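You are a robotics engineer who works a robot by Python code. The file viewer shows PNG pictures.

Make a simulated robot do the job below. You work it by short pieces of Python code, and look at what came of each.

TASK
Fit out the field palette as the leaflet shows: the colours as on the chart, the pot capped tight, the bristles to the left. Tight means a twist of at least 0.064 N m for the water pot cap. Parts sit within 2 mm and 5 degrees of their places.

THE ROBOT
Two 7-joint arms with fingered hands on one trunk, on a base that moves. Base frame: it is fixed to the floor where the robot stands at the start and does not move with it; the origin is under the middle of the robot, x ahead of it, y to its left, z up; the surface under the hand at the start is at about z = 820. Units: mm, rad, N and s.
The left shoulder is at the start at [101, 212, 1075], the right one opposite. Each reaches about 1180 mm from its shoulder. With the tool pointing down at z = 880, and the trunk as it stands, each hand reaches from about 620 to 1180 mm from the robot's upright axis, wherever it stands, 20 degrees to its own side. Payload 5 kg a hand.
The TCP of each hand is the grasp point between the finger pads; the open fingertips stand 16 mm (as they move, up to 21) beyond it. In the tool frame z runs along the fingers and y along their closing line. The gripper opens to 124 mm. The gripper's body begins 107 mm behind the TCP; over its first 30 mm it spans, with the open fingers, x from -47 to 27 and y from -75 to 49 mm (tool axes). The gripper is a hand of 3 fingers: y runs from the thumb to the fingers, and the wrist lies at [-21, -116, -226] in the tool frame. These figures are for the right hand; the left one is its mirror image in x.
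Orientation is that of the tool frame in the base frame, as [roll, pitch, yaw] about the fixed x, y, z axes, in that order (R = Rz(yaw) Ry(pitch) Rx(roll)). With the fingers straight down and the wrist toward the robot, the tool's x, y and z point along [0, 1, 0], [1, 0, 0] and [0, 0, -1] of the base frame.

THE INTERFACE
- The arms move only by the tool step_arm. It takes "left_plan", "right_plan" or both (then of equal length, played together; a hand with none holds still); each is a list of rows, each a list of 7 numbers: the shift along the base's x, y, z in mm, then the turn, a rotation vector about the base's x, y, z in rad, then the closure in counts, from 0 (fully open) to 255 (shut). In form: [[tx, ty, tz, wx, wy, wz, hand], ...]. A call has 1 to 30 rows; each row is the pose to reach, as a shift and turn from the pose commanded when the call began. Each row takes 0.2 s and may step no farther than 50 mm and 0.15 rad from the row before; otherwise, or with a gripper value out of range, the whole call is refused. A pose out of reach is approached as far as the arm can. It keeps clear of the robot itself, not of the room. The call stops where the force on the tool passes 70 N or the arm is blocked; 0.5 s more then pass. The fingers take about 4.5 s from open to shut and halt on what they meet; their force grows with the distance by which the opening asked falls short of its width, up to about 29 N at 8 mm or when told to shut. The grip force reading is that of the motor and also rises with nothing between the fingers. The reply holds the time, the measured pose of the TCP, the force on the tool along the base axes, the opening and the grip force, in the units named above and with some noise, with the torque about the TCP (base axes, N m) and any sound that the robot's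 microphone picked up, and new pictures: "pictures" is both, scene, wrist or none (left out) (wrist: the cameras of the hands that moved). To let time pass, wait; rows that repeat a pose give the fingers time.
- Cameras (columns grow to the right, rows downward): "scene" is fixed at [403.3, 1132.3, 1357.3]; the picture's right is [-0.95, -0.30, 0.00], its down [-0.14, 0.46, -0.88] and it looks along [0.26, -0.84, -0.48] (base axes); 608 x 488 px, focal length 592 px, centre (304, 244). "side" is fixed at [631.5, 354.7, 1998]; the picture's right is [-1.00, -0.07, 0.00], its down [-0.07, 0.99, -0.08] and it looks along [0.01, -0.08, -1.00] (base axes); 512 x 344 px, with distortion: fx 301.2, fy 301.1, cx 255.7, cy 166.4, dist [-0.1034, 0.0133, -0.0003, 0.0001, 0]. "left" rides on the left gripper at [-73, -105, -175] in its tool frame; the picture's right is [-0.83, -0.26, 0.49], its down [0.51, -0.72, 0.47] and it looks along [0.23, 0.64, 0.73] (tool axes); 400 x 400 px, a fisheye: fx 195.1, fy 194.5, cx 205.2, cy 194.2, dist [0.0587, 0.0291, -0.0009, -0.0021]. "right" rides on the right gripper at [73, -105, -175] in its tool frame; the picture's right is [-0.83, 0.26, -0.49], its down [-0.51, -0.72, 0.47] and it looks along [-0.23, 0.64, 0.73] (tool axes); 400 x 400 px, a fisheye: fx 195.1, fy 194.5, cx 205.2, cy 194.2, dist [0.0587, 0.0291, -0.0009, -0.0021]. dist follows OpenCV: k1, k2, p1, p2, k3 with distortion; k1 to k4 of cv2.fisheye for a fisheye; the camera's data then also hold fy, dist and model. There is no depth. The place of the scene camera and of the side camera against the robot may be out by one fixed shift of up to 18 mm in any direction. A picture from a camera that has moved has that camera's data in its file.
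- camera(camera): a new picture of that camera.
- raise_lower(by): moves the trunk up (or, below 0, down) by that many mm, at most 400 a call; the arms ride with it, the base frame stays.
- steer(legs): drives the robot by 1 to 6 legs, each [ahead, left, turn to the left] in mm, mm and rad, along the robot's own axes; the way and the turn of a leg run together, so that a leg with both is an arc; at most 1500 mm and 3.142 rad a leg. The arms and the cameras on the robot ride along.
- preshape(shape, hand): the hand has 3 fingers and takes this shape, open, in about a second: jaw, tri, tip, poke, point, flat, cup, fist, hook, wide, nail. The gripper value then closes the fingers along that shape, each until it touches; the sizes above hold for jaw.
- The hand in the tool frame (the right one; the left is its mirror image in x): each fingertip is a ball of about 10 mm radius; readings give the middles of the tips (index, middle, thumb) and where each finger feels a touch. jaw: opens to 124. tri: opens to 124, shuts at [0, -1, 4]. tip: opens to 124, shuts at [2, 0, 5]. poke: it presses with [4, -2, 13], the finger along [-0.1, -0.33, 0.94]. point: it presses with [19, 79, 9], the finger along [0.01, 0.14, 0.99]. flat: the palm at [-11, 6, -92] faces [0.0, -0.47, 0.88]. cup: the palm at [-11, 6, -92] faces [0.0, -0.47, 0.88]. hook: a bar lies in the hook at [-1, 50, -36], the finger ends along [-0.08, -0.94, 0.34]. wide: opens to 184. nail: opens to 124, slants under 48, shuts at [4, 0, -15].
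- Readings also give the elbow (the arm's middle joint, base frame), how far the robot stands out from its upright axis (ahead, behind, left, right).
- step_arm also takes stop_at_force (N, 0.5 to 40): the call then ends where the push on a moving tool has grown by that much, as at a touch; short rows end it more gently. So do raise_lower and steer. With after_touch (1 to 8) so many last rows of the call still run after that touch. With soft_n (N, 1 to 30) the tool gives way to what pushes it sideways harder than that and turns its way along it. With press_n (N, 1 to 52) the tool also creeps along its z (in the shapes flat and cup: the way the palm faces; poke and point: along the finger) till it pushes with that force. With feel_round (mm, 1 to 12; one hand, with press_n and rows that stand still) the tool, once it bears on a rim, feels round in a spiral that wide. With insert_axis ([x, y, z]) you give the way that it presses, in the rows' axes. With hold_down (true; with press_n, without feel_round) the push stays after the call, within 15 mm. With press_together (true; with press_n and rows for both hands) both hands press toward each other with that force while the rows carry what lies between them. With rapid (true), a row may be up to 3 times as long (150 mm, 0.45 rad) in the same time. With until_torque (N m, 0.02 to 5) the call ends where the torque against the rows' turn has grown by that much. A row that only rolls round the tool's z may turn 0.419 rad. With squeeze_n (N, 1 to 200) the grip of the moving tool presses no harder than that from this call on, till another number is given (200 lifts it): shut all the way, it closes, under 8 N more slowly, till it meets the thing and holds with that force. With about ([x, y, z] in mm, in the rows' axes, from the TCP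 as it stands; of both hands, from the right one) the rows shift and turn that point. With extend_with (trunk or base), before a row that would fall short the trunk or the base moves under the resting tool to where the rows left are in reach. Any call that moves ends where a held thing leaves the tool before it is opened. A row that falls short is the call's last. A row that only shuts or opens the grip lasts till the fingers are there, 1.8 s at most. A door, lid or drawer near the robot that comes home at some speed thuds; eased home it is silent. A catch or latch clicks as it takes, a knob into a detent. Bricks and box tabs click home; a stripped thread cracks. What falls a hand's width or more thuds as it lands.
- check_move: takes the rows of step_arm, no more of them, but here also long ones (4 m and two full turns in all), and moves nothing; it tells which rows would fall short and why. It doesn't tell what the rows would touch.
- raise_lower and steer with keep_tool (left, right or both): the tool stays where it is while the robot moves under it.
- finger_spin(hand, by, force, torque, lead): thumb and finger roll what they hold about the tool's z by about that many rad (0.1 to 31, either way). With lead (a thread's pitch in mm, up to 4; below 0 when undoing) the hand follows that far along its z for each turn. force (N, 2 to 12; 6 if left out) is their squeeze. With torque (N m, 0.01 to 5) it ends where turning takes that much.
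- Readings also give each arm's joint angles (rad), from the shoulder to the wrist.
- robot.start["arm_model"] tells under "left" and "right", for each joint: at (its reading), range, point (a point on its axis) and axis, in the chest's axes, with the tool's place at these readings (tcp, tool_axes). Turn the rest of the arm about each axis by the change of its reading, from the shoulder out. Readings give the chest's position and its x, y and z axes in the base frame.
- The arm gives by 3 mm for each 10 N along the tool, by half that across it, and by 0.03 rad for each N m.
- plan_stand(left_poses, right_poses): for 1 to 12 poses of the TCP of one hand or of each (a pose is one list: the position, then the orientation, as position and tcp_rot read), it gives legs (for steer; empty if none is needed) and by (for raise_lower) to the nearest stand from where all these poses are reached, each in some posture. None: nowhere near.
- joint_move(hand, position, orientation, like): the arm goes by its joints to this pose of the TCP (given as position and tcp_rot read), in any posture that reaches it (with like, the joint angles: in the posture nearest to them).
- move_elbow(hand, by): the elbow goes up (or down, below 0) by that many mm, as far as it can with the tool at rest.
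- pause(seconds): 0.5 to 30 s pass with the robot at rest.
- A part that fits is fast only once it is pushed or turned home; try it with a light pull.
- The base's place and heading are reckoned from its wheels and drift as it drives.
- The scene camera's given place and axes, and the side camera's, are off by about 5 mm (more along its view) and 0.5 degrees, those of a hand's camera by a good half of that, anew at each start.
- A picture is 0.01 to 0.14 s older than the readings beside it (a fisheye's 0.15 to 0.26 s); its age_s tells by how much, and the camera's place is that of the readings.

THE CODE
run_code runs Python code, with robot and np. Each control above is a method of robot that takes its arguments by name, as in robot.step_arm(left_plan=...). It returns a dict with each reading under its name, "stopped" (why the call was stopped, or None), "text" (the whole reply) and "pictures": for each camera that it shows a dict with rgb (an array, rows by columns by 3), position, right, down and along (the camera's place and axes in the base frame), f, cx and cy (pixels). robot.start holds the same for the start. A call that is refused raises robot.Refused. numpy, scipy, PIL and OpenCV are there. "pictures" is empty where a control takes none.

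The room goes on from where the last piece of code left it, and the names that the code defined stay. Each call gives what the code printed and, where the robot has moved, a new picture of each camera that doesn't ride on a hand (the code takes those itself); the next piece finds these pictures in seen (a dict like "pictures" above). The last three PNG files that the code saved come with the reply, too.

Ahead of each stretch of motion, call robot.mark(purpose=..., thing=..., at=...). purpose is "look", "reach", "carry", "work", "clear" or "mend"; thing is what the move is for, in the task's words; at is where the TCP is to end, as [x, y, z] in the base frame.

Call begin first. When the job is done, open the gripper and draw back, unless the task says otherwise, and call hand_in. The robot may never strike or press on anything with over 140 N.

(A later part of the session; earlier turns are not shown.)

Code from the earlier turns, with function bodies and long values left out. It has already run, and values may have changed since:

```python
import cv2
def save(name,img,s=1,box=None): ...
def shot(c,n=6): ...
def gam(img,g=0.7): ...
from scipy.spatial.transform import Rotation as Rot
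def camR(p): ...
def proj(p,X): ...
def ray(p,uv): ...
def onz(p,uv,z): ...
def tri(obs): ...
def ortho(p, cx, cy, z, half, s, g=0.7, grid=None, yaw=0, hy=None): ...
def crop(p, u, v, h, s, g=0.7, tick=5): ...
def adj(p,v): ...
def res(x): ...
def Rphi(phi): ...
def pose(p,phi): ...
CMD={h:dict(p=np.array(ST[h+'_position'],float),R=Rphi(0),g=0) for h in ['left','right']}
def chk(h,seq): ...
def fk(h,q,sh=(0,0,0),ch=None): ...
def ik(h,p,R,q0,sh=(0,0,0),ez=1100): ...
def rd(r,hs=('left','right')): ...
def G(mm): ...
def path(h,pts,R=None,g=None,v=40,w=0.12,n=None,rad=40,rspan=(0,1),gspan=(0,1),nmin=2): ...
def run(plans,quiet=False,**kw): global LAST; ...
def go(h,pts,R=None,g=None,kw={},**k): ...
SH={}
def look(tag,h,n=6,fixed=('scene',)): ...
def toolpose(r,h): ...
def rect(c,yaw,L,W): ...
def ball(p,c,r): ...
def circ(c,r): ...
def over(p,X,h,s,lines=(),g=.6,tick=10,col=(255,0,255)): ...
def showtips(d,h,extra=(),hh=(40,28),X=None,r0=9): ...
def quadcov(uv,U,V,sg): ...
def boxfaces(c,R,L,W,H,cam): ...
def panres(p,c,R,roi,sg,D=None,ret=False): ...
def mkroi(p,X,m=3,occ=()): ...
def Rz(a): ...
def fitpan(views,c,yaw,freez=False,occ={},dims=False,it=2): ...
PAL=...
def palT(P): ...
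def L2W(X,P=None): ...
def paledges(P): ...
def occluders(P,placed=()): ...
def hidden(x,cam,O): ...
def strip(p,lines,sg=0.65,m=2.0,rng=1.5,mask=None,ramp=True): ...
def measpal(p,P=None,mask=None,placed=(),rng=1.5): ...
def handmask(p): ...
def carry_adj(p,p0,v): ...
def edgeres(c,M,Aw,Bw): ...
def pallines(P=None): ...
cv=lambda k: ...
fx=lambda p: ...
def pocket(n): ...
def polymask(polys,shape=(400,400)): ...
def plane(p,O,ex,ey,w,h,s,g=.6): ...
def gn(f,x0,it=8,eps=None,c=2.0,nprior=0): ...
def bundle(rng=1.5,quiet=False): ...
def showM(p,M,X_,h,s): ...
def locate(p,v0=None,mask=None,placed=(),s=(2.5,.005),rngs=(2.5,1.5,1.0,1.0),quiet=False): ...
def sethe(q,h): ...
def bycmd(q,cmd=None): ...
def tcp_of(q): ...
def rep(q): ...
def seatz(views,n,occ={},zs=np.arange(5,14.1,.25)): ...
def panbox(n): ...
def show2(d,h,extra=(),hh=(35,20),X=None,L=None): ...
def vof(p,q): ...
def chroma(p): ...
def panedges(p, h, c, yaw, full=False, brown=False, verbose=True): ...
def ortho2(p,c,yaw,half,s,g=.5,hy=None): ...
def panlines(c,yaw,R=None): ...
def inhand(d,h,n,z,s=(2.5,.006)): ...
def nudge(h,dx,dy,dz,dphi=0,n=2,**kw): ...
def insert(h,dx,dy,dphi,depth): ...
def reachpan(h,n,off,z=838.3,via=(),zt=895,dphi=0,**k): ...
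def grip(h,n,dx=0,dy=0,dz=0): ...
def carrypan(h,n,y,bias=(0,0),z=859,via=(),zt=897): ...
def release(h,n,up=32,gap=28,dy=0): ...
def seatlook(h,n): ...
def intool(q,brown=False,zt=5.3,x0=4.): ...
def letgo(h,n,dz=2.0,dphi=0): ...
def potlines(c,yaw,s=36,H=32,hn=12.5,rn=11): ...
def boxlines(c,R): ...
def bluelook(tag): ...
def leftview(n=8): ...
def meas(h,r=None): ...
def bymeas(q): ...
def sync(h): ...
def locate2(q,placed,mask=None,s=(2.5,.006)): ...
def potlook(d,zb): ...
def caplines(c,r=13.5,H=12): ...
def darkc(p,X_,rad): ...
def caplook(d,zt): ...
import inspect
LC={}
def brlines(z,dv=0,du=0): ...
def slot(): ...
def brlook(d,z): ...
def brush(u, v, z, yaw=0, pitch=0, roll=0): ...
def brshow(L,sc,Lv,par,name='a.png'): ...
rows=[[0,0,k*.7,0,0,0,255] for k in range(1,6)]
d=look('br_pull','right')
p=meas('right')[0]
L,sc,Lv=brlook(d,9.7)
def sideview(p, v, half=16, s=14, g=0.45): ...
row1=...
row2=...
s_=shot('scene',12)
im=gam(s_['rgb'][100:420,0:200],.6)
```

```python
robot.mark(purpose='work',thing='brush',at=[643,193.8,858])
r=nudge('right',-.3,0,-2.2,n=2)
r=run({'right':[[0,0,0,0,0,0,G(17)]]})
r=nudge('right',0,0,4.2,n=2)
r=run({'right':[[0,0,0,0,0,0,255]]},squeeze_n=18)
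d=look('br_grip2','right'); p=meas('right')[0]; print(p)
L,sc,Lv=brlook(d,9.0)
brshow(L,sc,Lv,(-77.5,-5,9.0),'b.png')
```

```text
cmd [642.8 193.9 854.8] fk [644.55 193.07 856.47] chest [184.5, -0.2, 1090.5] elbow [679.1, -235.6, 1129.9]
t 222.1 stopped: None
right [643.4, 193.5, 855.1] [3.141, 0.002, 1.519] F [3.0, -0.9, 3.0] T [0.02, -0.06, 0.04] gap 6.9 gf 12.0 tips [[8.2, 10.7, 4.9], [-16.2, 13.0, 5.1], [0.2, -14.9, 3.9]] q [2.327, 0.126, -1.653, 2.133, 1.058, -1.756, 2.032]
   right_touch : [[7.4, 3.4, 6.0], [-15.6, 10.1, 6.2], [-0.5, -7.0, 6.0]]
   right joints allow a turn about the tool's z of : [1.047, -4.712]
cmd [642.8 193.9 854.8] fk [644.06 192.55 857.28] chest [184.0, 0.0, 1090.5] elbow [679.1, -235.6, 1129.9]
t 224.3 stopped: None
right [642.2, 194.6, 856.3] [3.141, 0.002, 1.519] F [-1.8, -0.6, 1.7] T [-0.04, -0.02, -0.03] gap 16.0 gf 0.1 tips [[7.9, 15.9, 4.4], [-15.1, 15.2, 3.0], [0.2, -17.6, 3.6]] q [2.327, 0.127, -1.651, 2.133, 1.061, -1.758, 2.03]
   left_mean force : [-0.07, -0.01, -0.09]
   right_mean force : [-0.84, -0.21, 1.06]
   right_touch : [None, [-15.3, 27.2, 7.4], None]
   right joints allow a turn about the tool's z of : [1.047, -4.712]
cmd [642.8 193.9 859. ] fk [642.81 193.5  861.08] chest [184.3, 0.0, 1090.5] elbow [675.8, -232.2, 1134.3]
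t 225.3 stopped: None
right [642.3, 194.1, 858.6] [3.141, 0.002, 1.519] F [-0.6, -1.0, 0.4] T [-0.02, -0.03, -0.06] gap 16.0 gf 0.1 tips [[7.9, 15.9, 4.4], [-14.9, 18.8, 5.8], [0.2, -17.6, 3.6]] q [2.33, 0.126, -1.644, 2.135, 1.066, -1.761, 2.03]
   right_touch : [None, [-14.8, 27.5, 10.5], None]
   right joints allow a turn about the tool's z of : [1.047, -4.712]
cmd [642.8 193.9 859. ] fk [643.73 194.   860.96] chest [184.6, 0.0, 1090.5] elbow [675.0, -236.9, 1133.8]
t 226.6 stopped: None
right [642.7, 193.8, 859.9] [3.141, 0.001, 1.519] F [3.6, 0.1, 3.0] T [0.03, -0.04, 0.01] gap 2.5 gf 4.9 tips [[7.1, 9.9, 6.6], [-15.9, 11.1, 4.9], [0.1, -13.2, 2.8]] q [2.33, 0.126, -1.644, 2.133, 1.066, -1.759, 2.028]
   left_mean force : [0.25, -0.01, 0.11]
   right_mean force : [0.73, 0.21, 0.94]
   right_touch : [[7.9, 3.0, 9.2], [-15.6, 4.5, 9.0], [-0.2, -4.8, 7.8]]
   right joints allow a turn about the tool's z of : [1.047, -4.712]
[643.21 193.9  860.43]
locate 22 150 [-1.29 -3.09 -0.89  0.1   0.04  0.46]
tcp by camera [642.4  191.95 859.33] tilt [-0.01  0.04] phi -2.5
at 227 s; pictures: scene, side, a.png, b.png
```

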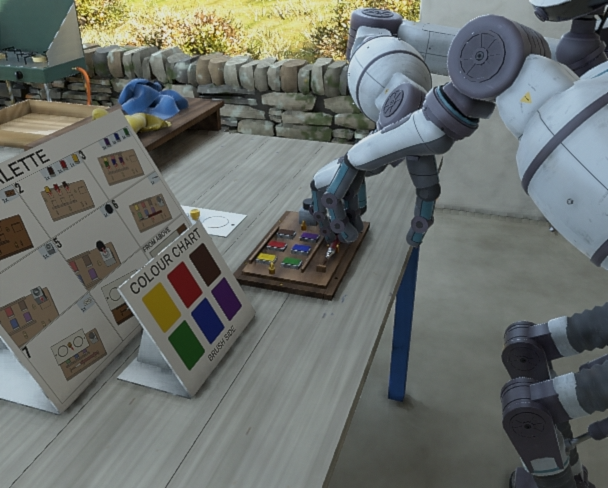

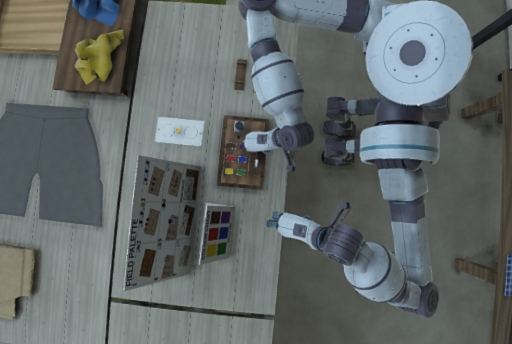

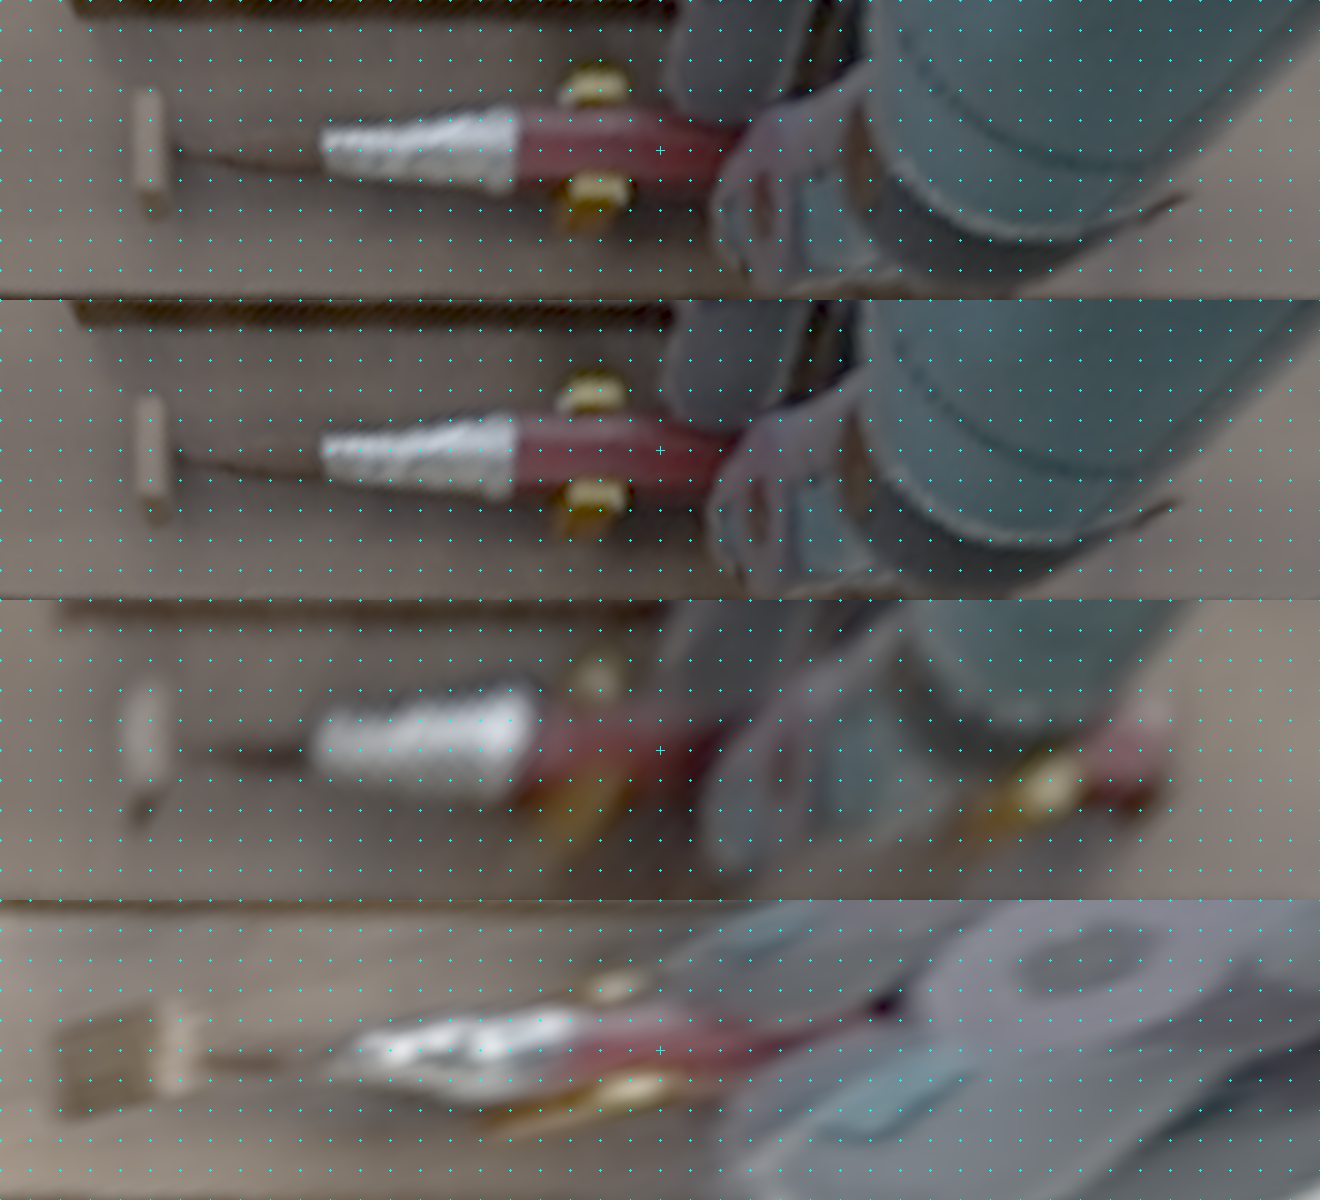

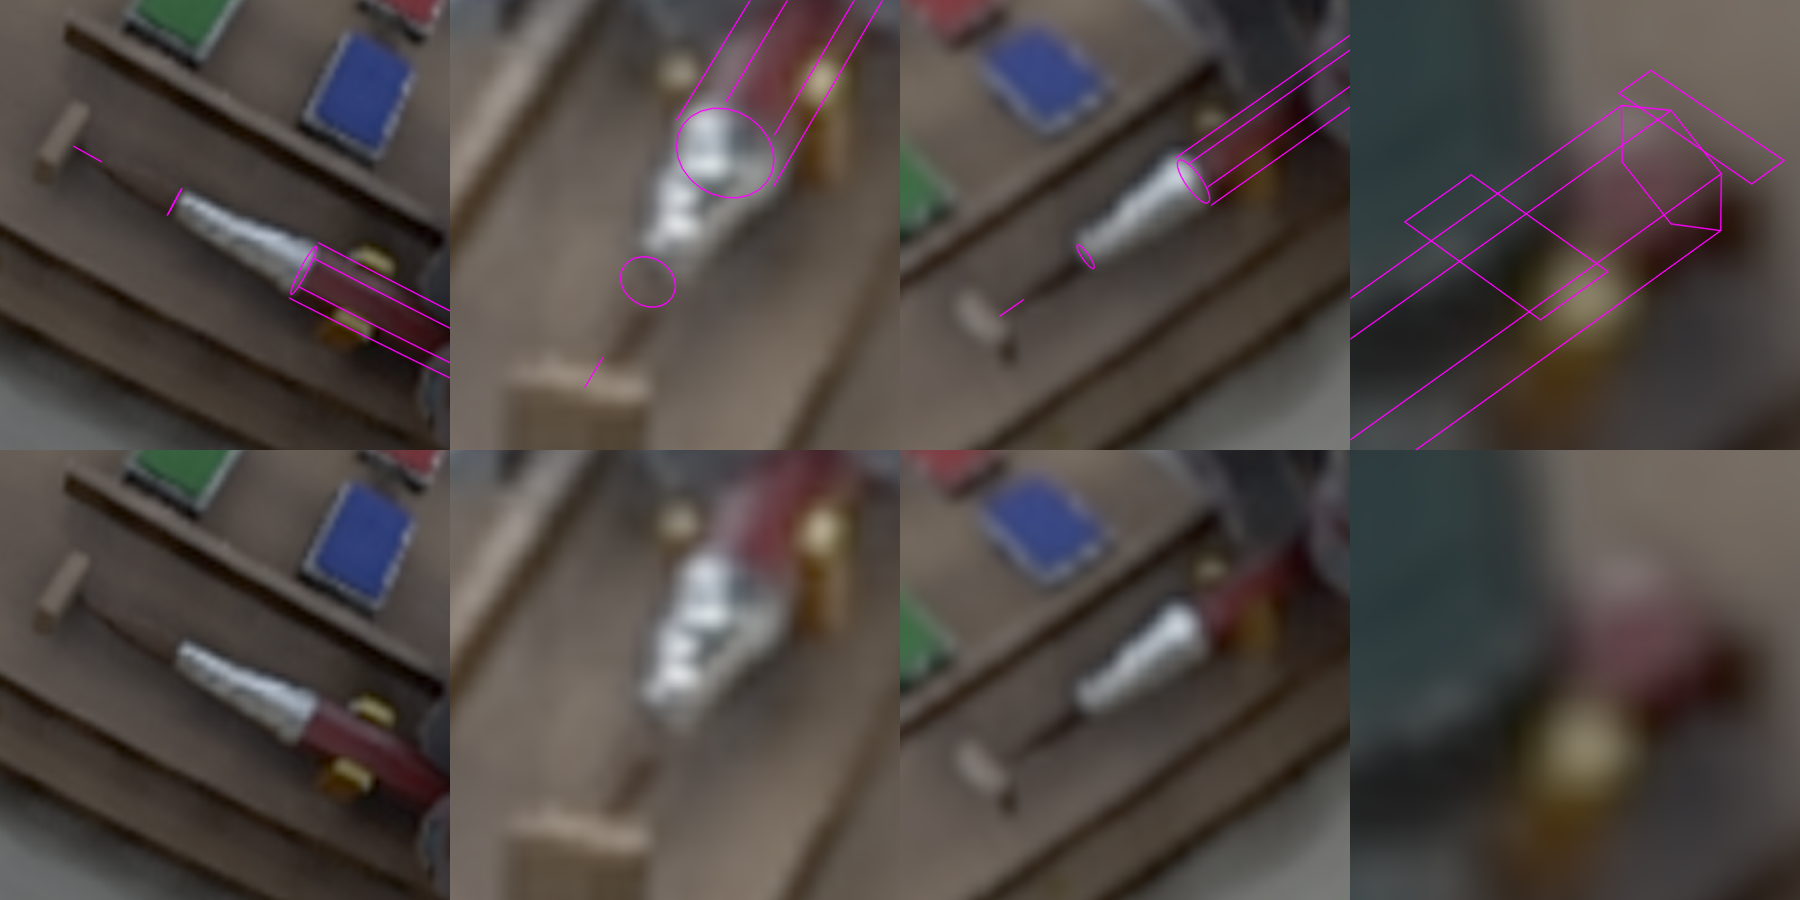

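```python
r=run({'right':[[0,0,0,0,0,0,255]]*7},press_n=12)
d=look('br_press2','right'); p=meas('right')[0]; print(p)
L,sc,Lv=brlook(d,9.0)
brshow(L,sc,Lv,(-77.5,-5,9.0),'b.png')
```

```text
cmd [643.4 194.6 859.1] fk [643.36 194.94 859.5 ] chest [183.3, 0.6, 1090.1] elbow [674.6, -235.4, 1128.8]
t 228.2 stopped: None
right [643.4, 194.6, 859.1] [3.136, -0.002, 1.522] F [4.1, 1.4, 14.3] T [-0.02, -0.06, -0.01] gap 1.9 gf 5.4 tips [[8.2, 9.6, 6.1], [-15.6, 9.9, 4.6], [0.1, -13.2, 2.8]] q [2.327, 0.126, -1.646, 2.133, 1.059, -1.759, 2.03]
   left_mean force : [-0.08, -0.03, -0.21]
   right_mean force : [3.37, 0.49, 9.59]
   right_touch : [[8.6, 3.0, 8.7], [-16.1, 4.2, 8.9], [0.7, -6.5, 8.6]]
   right joints allow a turn about the tool's z of : [1.047, -4.712]
[643.38 194.77 859.3 ]
locate 22 142 [-0.31 -3.69  0.35  0.14  0.23  0.28]
tcp by camera [642.74 192.03 859.06] tilt [0.1  0.24] phi -2.52
at 228 s; pictures: scene, side, a.png, b.png
```

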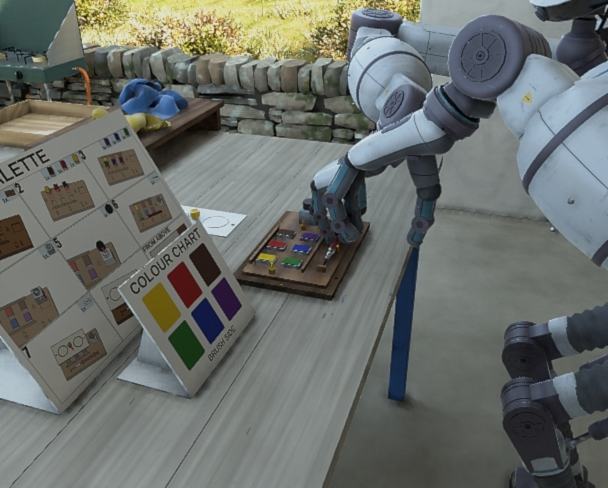

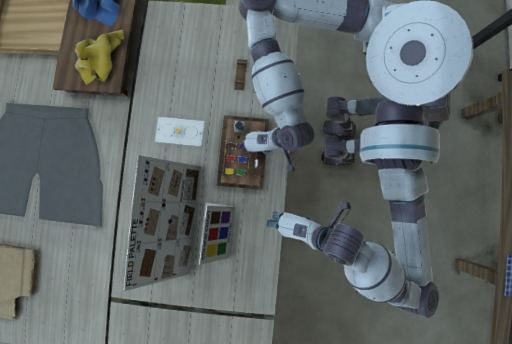

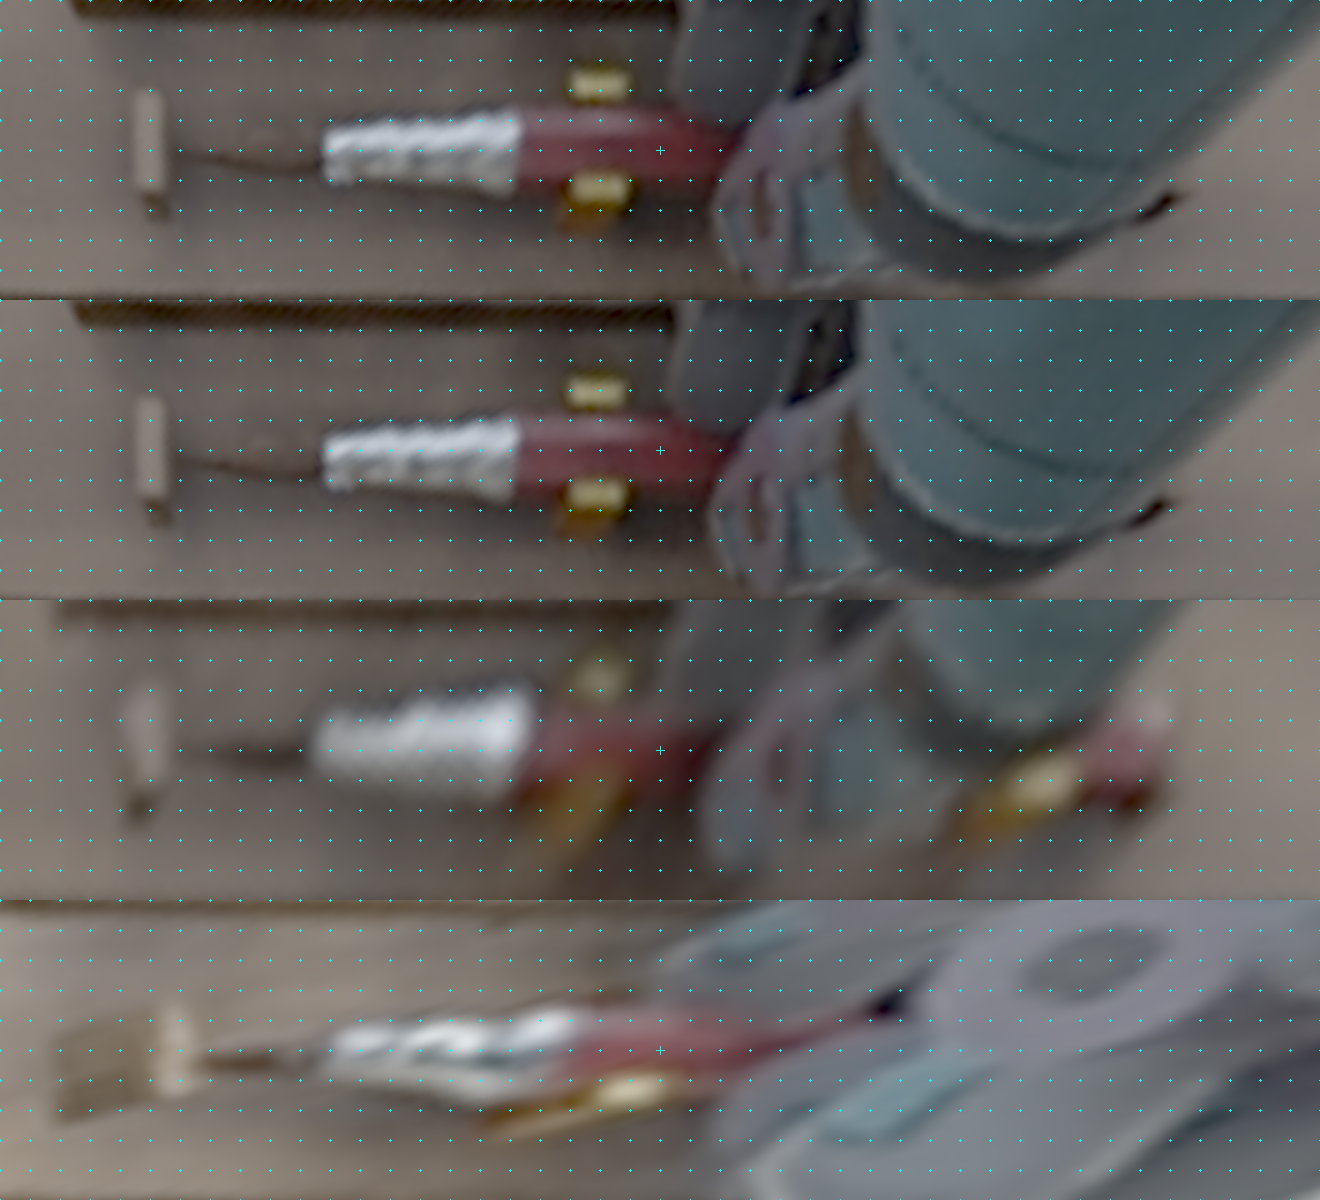

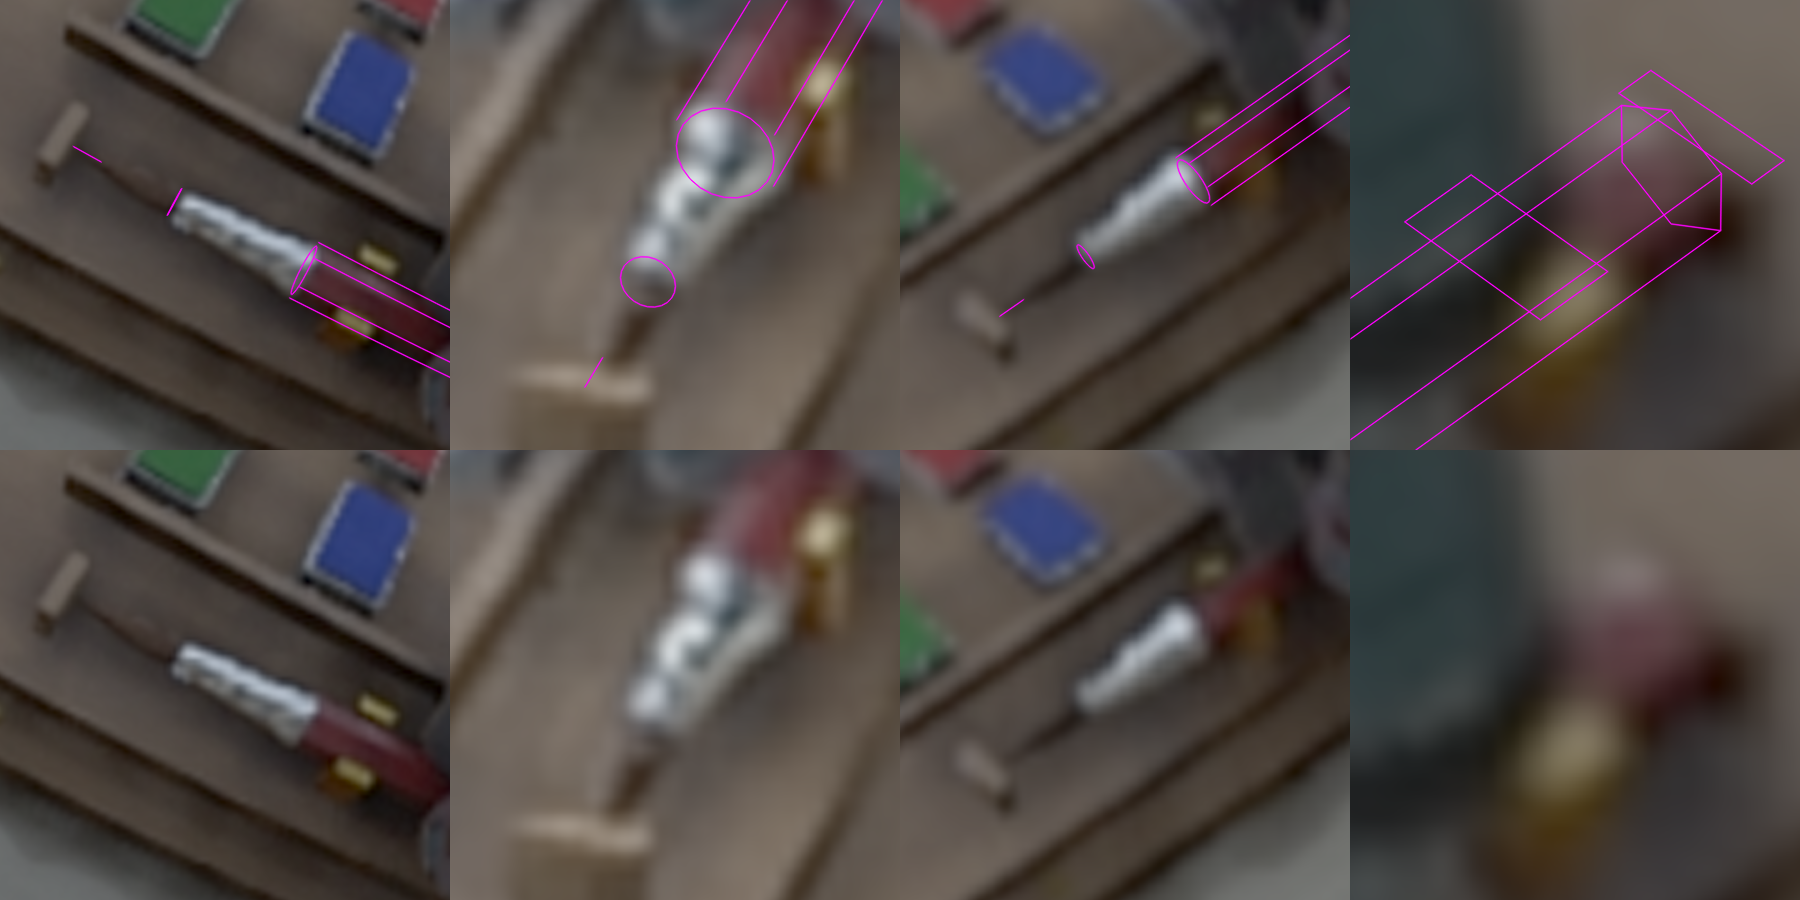

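```python
c=np.array([954.7,144.5,823.])
V=[bymeas(SH[k]['right']) for k in ['cap_hover','cap_grip','pot_grip','br_hover','r_high']]+[LC['cap_spun'],LC['red_rel']]
save('a.png',np.hstack([ortho2(q,c,0,105,4,g=.7,hy=60) for q in V[:4]]))
K=np.array([954.7,144.5,823.])
ex=[circ(K,9.5),circ(K+[0,0,18],9.5)]
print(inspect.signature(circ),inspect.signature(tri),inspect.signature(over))
save('b.png',np.vstack([np.hstack([over(q,K+[0,0,9],20,8,e,tick=0) for q in V[1:6]]) for e in (ex,[])]))
sc0=cv('sc'); sd0=cv('sd')
print(tri([(sc0,(121,109)),(sd0,(139,156))]), onz(sd0,(201,168),822))
```

```text
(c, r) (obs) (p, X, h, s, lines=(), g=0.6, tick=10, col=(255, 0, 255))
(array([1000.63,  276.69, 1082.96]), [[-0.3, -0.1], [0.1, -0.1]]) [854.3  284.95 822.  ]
at 228 s; pictures: a.png, b.png
```

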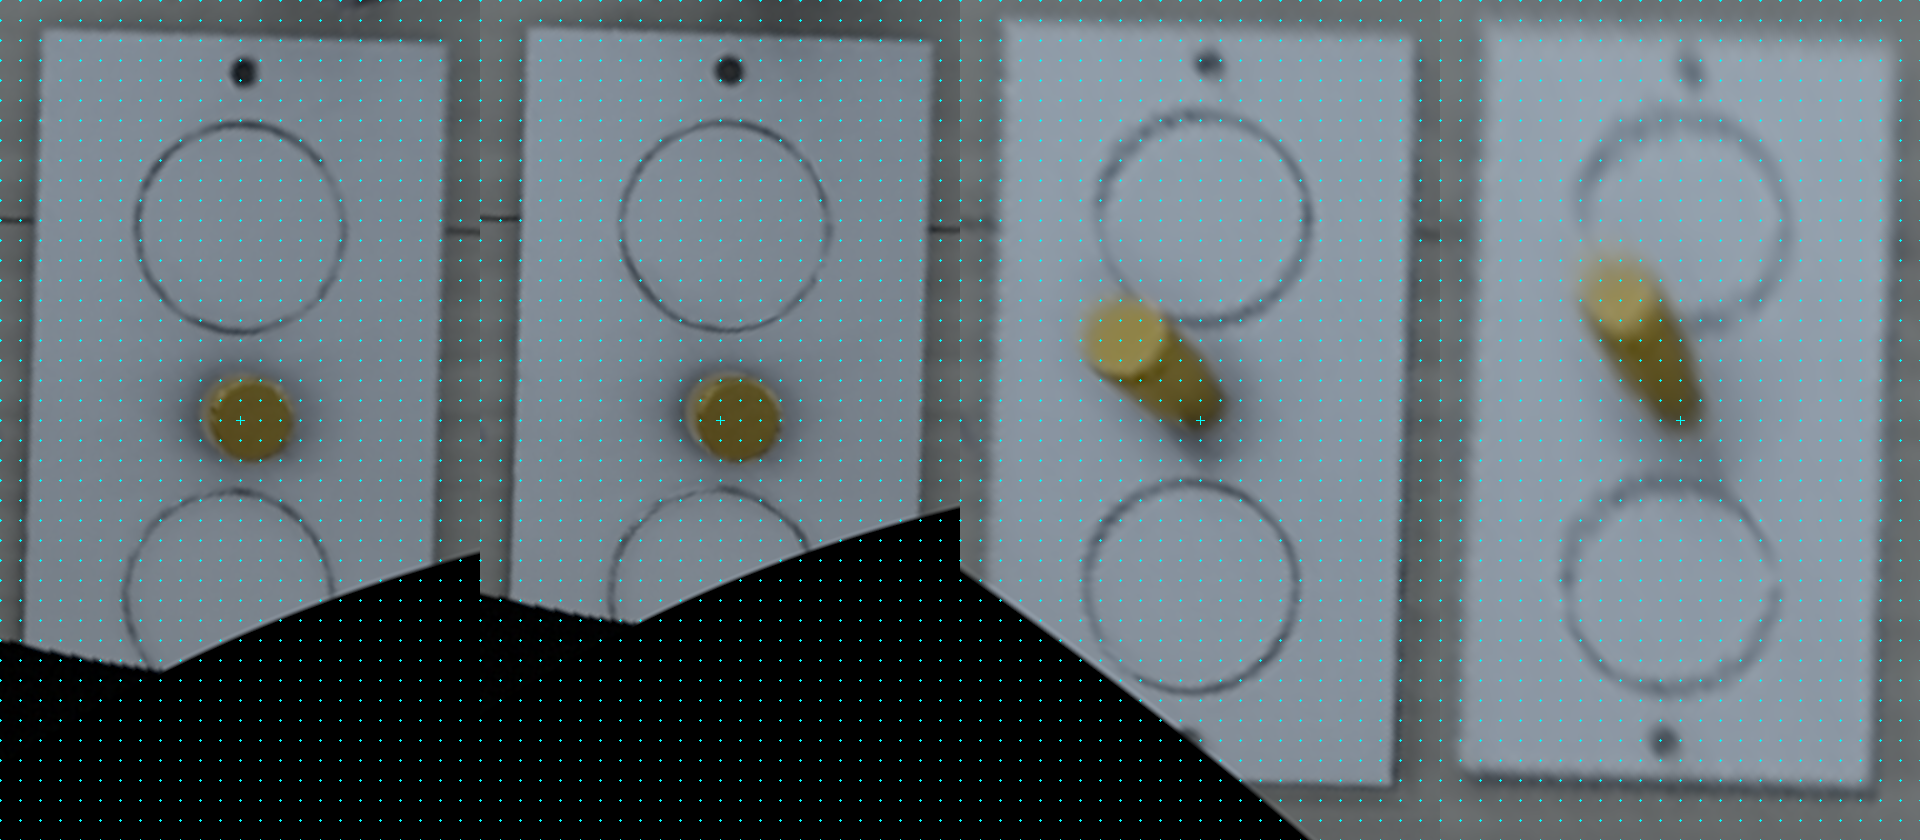

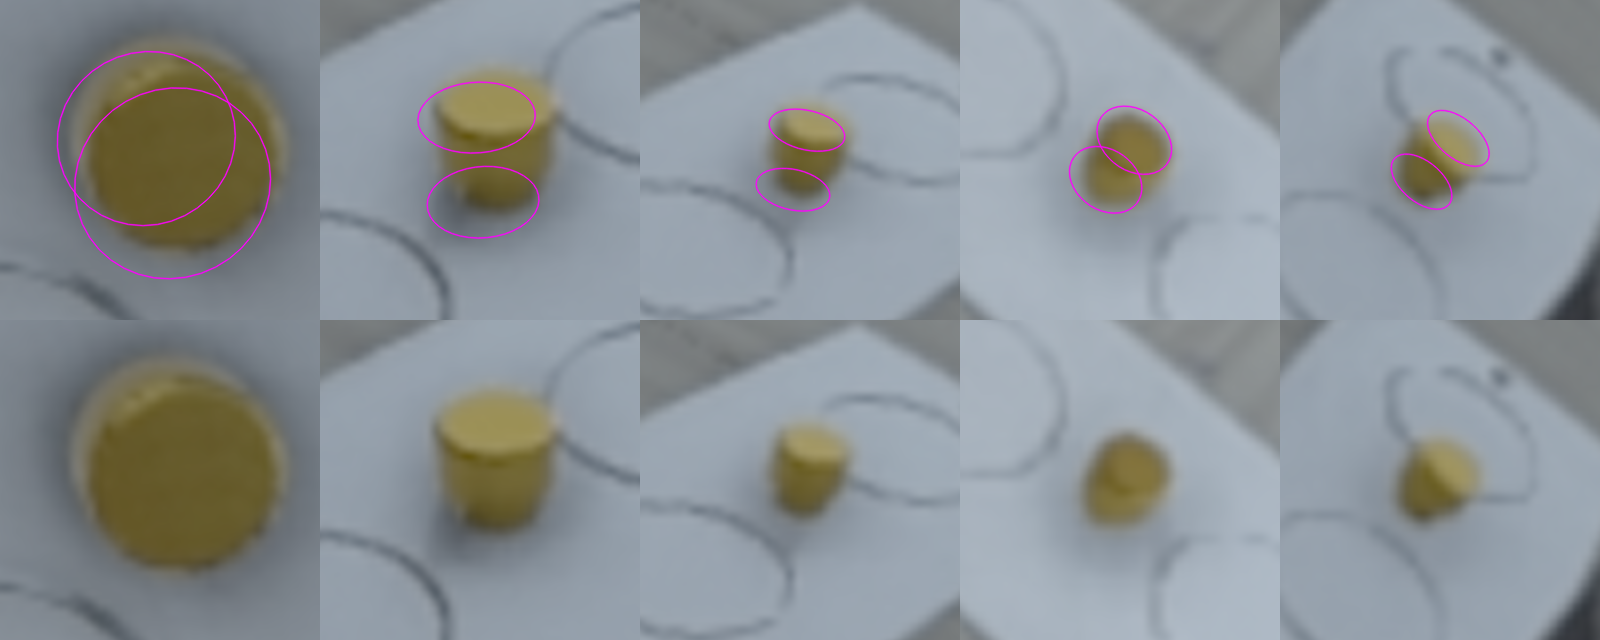

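```python
sync('right'); CMD['right']['R']=Rphi(-3.0)
g0=CMD['right']['g']; CMD['right']['g']=G(14)
rows=path('right',[[643,194,945],[957,149.2,925],[957,149.2,844]],-15,g=G(36),gspan=(.15,.9))
CMD['right']['g']=g0
print(robot.check_move(right_plan=rows)['text'][:600])
```

```text
every row is in reach
right fingertips at the last pose, as now bent (base frame): [[967.0, 154.0, 833.0], [962.0, 131.0, 834.0], [944.0, 152.0, 836.0]]
at 228 s; pictures: scene, side
```

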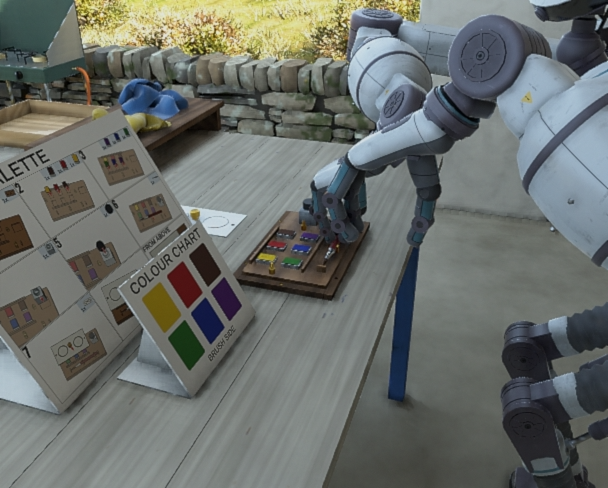

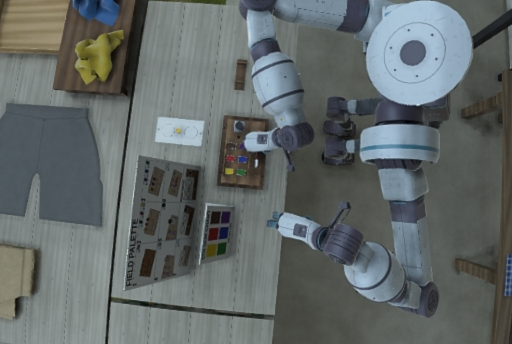

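```python
robot.mark(purpose='clear',thing='brush',at=[643,194,860])
CMD['right']['p'][2]-=4.7
r=run({'right':[[0,0,2.3,0,0,0,255],[0,0,4.4,0,0,0,255],[0,0,4.4,0,0,0,G(13)]]})
sync('right')
robot.mark(purpose='reach',thing='mixing plate',at=[957,149,842])
r=go('right',[[643,194,945],[957,149.2,925],[957,149.2,845]],-15,g=G(36),gspan=(.2,.9),rspan=(.1,.85))
d=look('pl_down','right',fixed=('scene','side')); p=meas('right')[0]; print(p)
q=bymeas(d['right']); sc=fx(d['scene']); Lv=leftview()
K=np.array([957.3,145.5,822.7]); ex=[circ(K,6),circ(K+[0,0,18],10)]
save('a.png',np.hstack([ortho2(q,K,-1.9,105,4,g=.7,hy=60),np.vstack([over(q,K+[0,0,12],35,6,ex,tick=0),over(sc,K+[0,0,12],21,10,ex,tick=0)])]))
save('b.png',np.vstack([ortho2(v,L2W([-77.2,-30,9]),PAL['yaw'],25,6,g=.5,hy=110) for v in (Lv,fx(d['side']),sc)]))
```

```text
cmd [643.38 194.77 859.  ] fk [640.73 195.22 859.44] chest [183.8, 0.8, 1090.1] elbow [674.9, -234.5, 1128.7]
t 230.1 stopped: None
right [641.1, 195.2, 859.4] [-3.141, 0.002, 1.522] F [0.3, 0.8, 0.2] T [0.01, 0.0, 0.0] gap 13.2 gf 0.1 tips [[8.0, 16.9, 5.2], [-15.8, 16.0, 5.4], [0.6, -16.1, 2.6]] q [2.325, 0.124, -1.642, 2.135, 1.065, -1.763, 2.028]
   right joints allow a turn about the tool's z of : [1.047, -4.712]
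cmd [957.  149.2 845. ] fk [960.9  149.82 843.17] chest [184.2, 0.5, 1089.4] elbow [676.1, -248.7, 1118.5]
t 233.6 stopped: None
right [960.8, 150.1, 844.2] [-3.14, 0.005, 1.307] F [0.2, -0.6, 0.1] T [0.0, 0.0, 0.02] gap 35.6 gf 0.0 tips [[7.6, 28.0, 6.0], [-16.4, 28.6, 5.2], [0.1, -29.5, 1.8]] q [2.309, 0.15, -1.726, 1.426, 1.04, -1.449, 1.606]
   right joints allow a turn about the tool's z of : [1.571, -2.793]
[960.85 149.96 843.69]
at 234 s; pictures: scene, side, a.png, b.png
```

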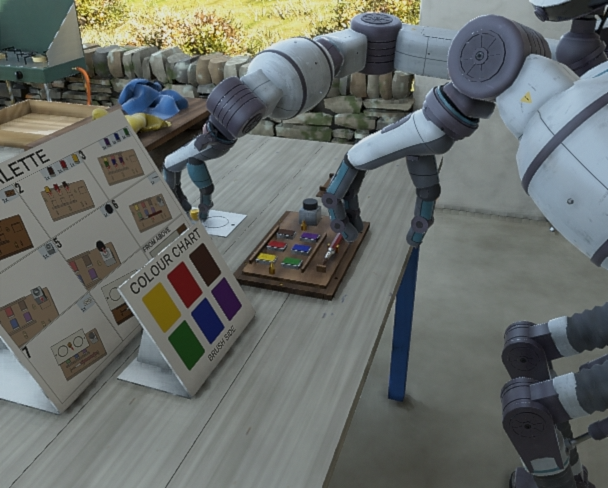

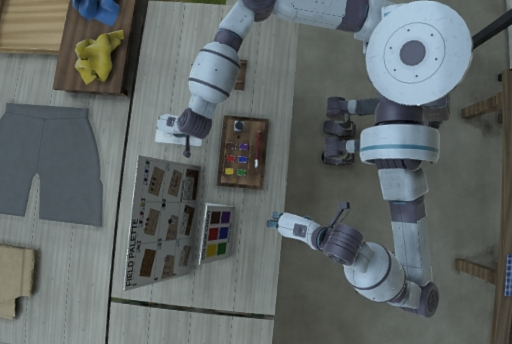

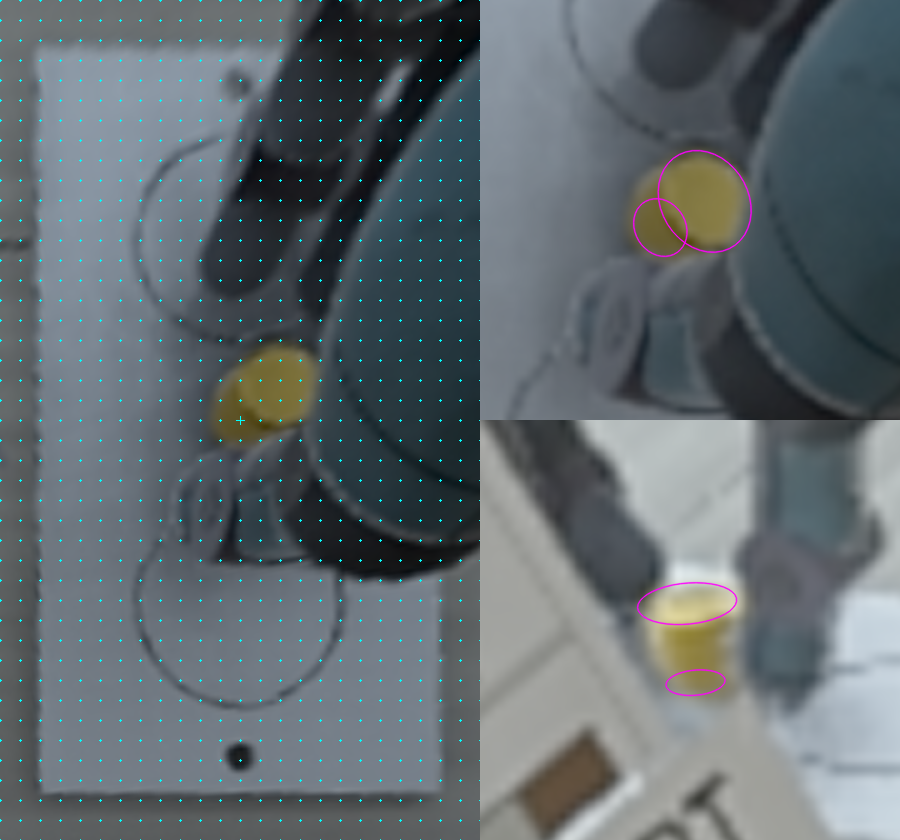

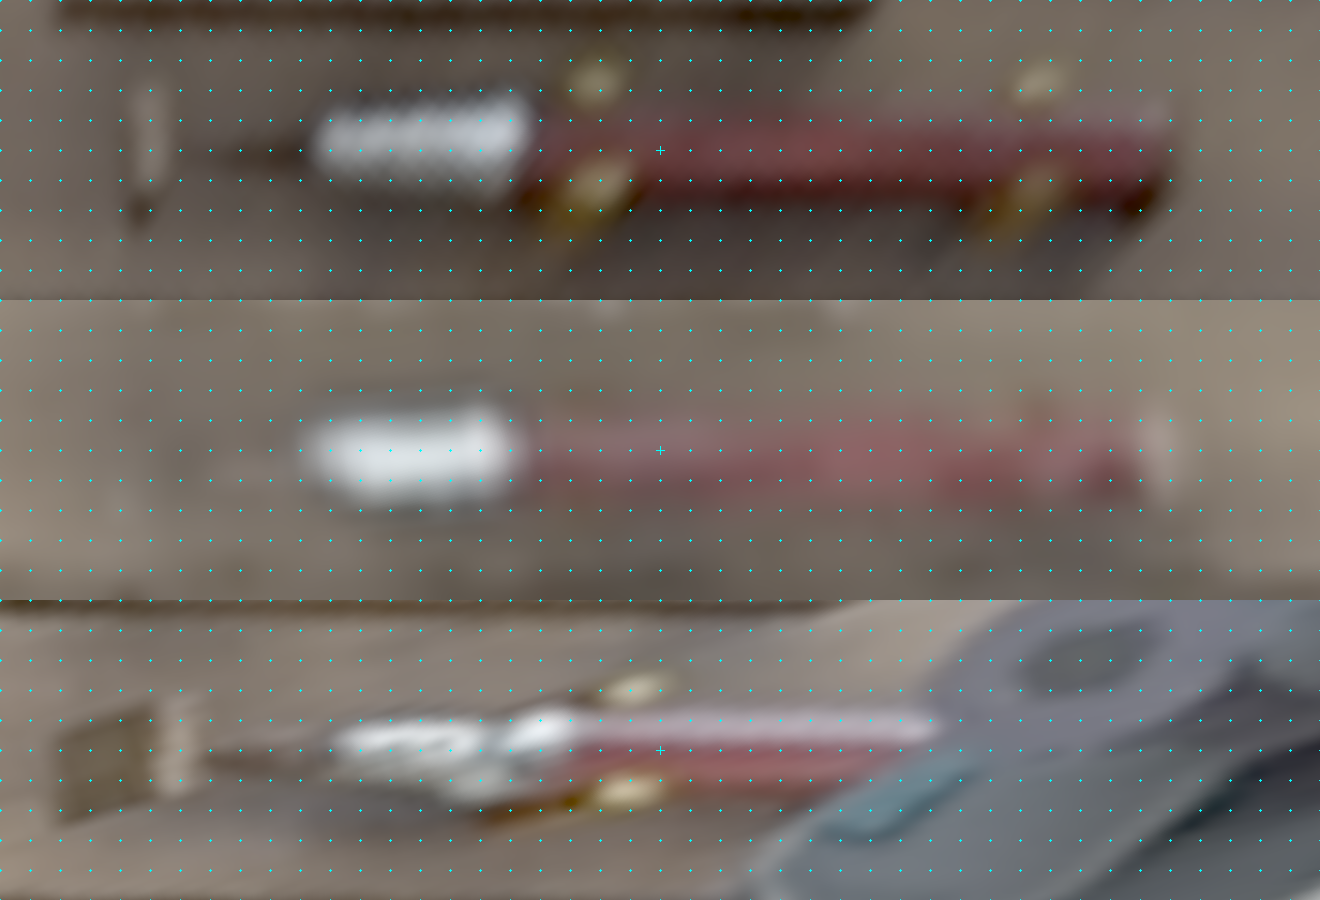

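```python
sync('right')
r=run({'right':[[-1.3,-.2,-.5,0,0,0,G(32)],[-2.7,-.4,-1,0,0,0,G(28)],[-4,-.5,-1.5,0,0,0,G(24)],[-4,-.5,-1.5,0,0,0,255]]},squeeze_n=12)
d=look('pl_grip','right'); p=meas('right')[0]; print(p)
q=bymeas(d['right']); sc=fx(d['scene'])
save('a.png',np.hstack([ortho2(q,K,-1.9,105,4,g=.7,hy=60),np.vstack([over(q,K+[0,0,12],35,6,ex,tick=0),over(sc,K+[0,0,12],21,10,ex,tick=0)])]))
```

```text
cmd [956.85 149.46 842.19] fk [955.49 148.54 842.52] chest [184.0, 0.5, 1089.4] elbow [674.0, -249.5, 1118.5]
t 235.8 stopped: None
right [954.9, 148.1, 844.2] [-3.14, 0.005, 1.308] F [-1.1, -0.4, 0.6] T [0.03, -0.02, 0.01] gap 11.4 gf 8.3 tips [[8.7, 12.6, 4.9], [-15.8, 13.7, 5.2], [0.0, -16.6, 2.7]] q [2.309, 0.157, -1.726, 1.445, 1.038, -1.454, 1.614]
   right_touch : [[3.4, 7.5, 5.8], [-10.6, 7.1, 5.1], [-1.2, -8.7, 3.2]]
   right joints allow a turn about the tool's z of : [1.745, -2.793]
[955.2  148.32 843.36]
at 236 s; pictures: scene, side, a.png
```

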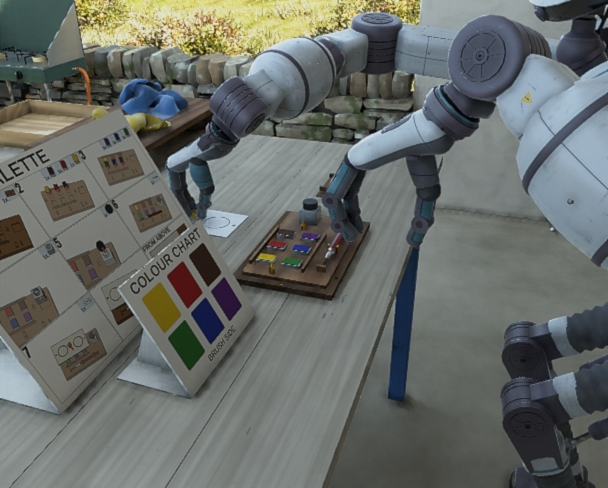

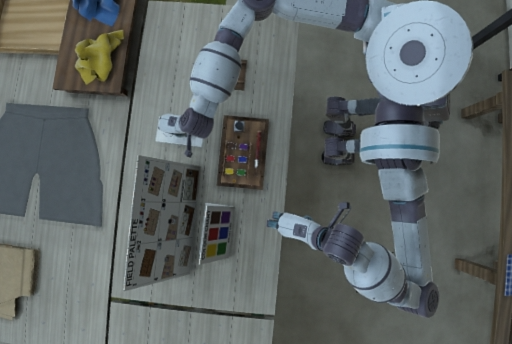

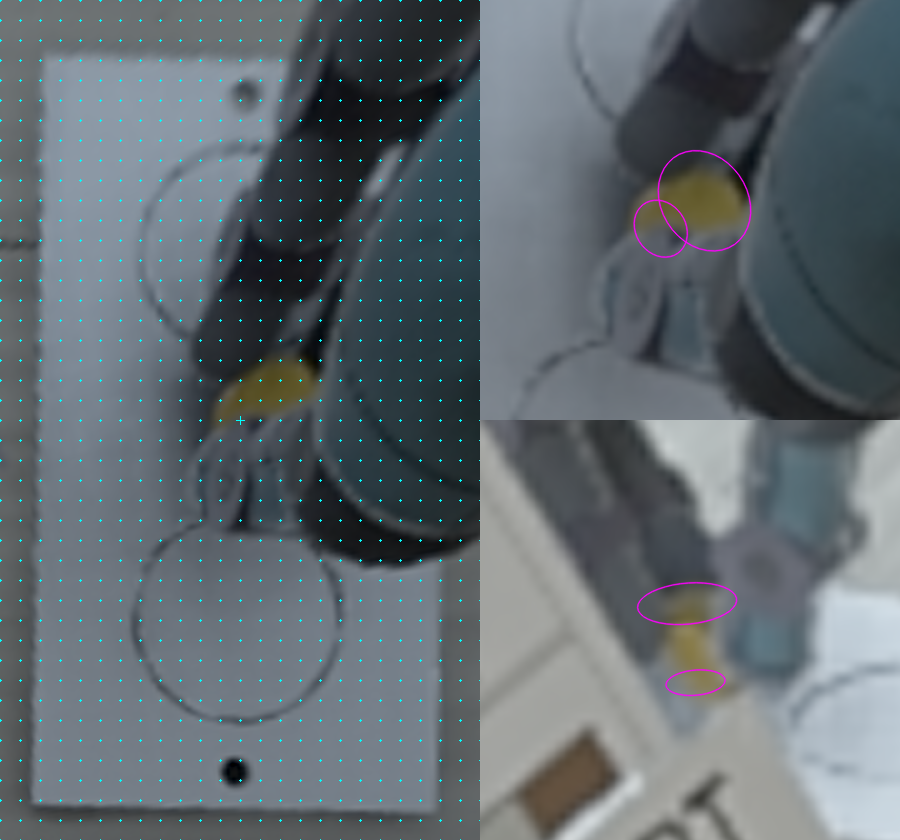

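```python
robot.mark(purpose='carry',thing='mixing plate',at=[716,240,869])
sync('right')
r=run({'right':[[0,0,z,0,0,0,255] for z in (2,5,9,14)]})
d=look('pl_lift','right'); p=meas('right')[0]; print(p)
q=bymeas(d['right']); sc=fx(d['scene']); Lv=leftview()
dz=p[2]-843.4
def plate(c,yaw,rx=0,ry=0):
    R=Rot.from_euler('xyz',[rx,ry,yaw],degrees=True).as_matrix(); f=lambda P: np.asarray(P,float)@R.T+c
    t=np.linspace(-1,1,12); a=np.linspace(0,2*np.pi,25); o=[]
    for s in (-1,1):
        o+=[f(np.c_[94*t,51*s+0*t,0*t]),f(np.c_[94*s+0*t,51*t,0*t]),f(np.c_[85*s+3.4*np.cos(a),3.4*np.sin(a),0*a]),f(np.c_[46*s+26*np.cos(a),26*np.sin(a),0*a])]
    return o
K2=K+[-3,.3,dz]; ex=plate(K2,-2.8)
save('a.png',np.hstack([ortho2(q,K2,-2.8,105,4,g=.7,hy=60),np.vstack([over(Lv,K2,35,6,ex,tick=0),over(sc,K2,42,5,ex,tick=0)])]))
```

```text
cmd [955.2  148.32 857.36] fk [954.98 147.63 855.92] chest [184.1, 0.5, 1089.4] elbow [676.2, -253.5, 1124.2]
t 237.0 stopped: None
right [954.5, 148.4, 855.5] [-3.14, 0.003, 1.307] F [0.2, -0.3, -0.5] T [-0.01, 0.01, 0.07] gap 10.2 gf 12.1 tips [[8.7, 12.6, 4.9], [-16.2, 13.1, 5.2], [1.3, -17.1, 2.7]] q [2.32, 0.161, -1.712, 1.449, 1.047, -1.468, 1.607]
   right_touch : [[2.5, 8.7, 5.0], [-11.0, 7.0, 4.9], [-0.1, -9.0, 2.5]]
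   right joints allow a turn about the tool's z of : [1.745, -2.793]
[954.74 148.02 855.71]
at 237 s; pictures: scene, side, a.png
```

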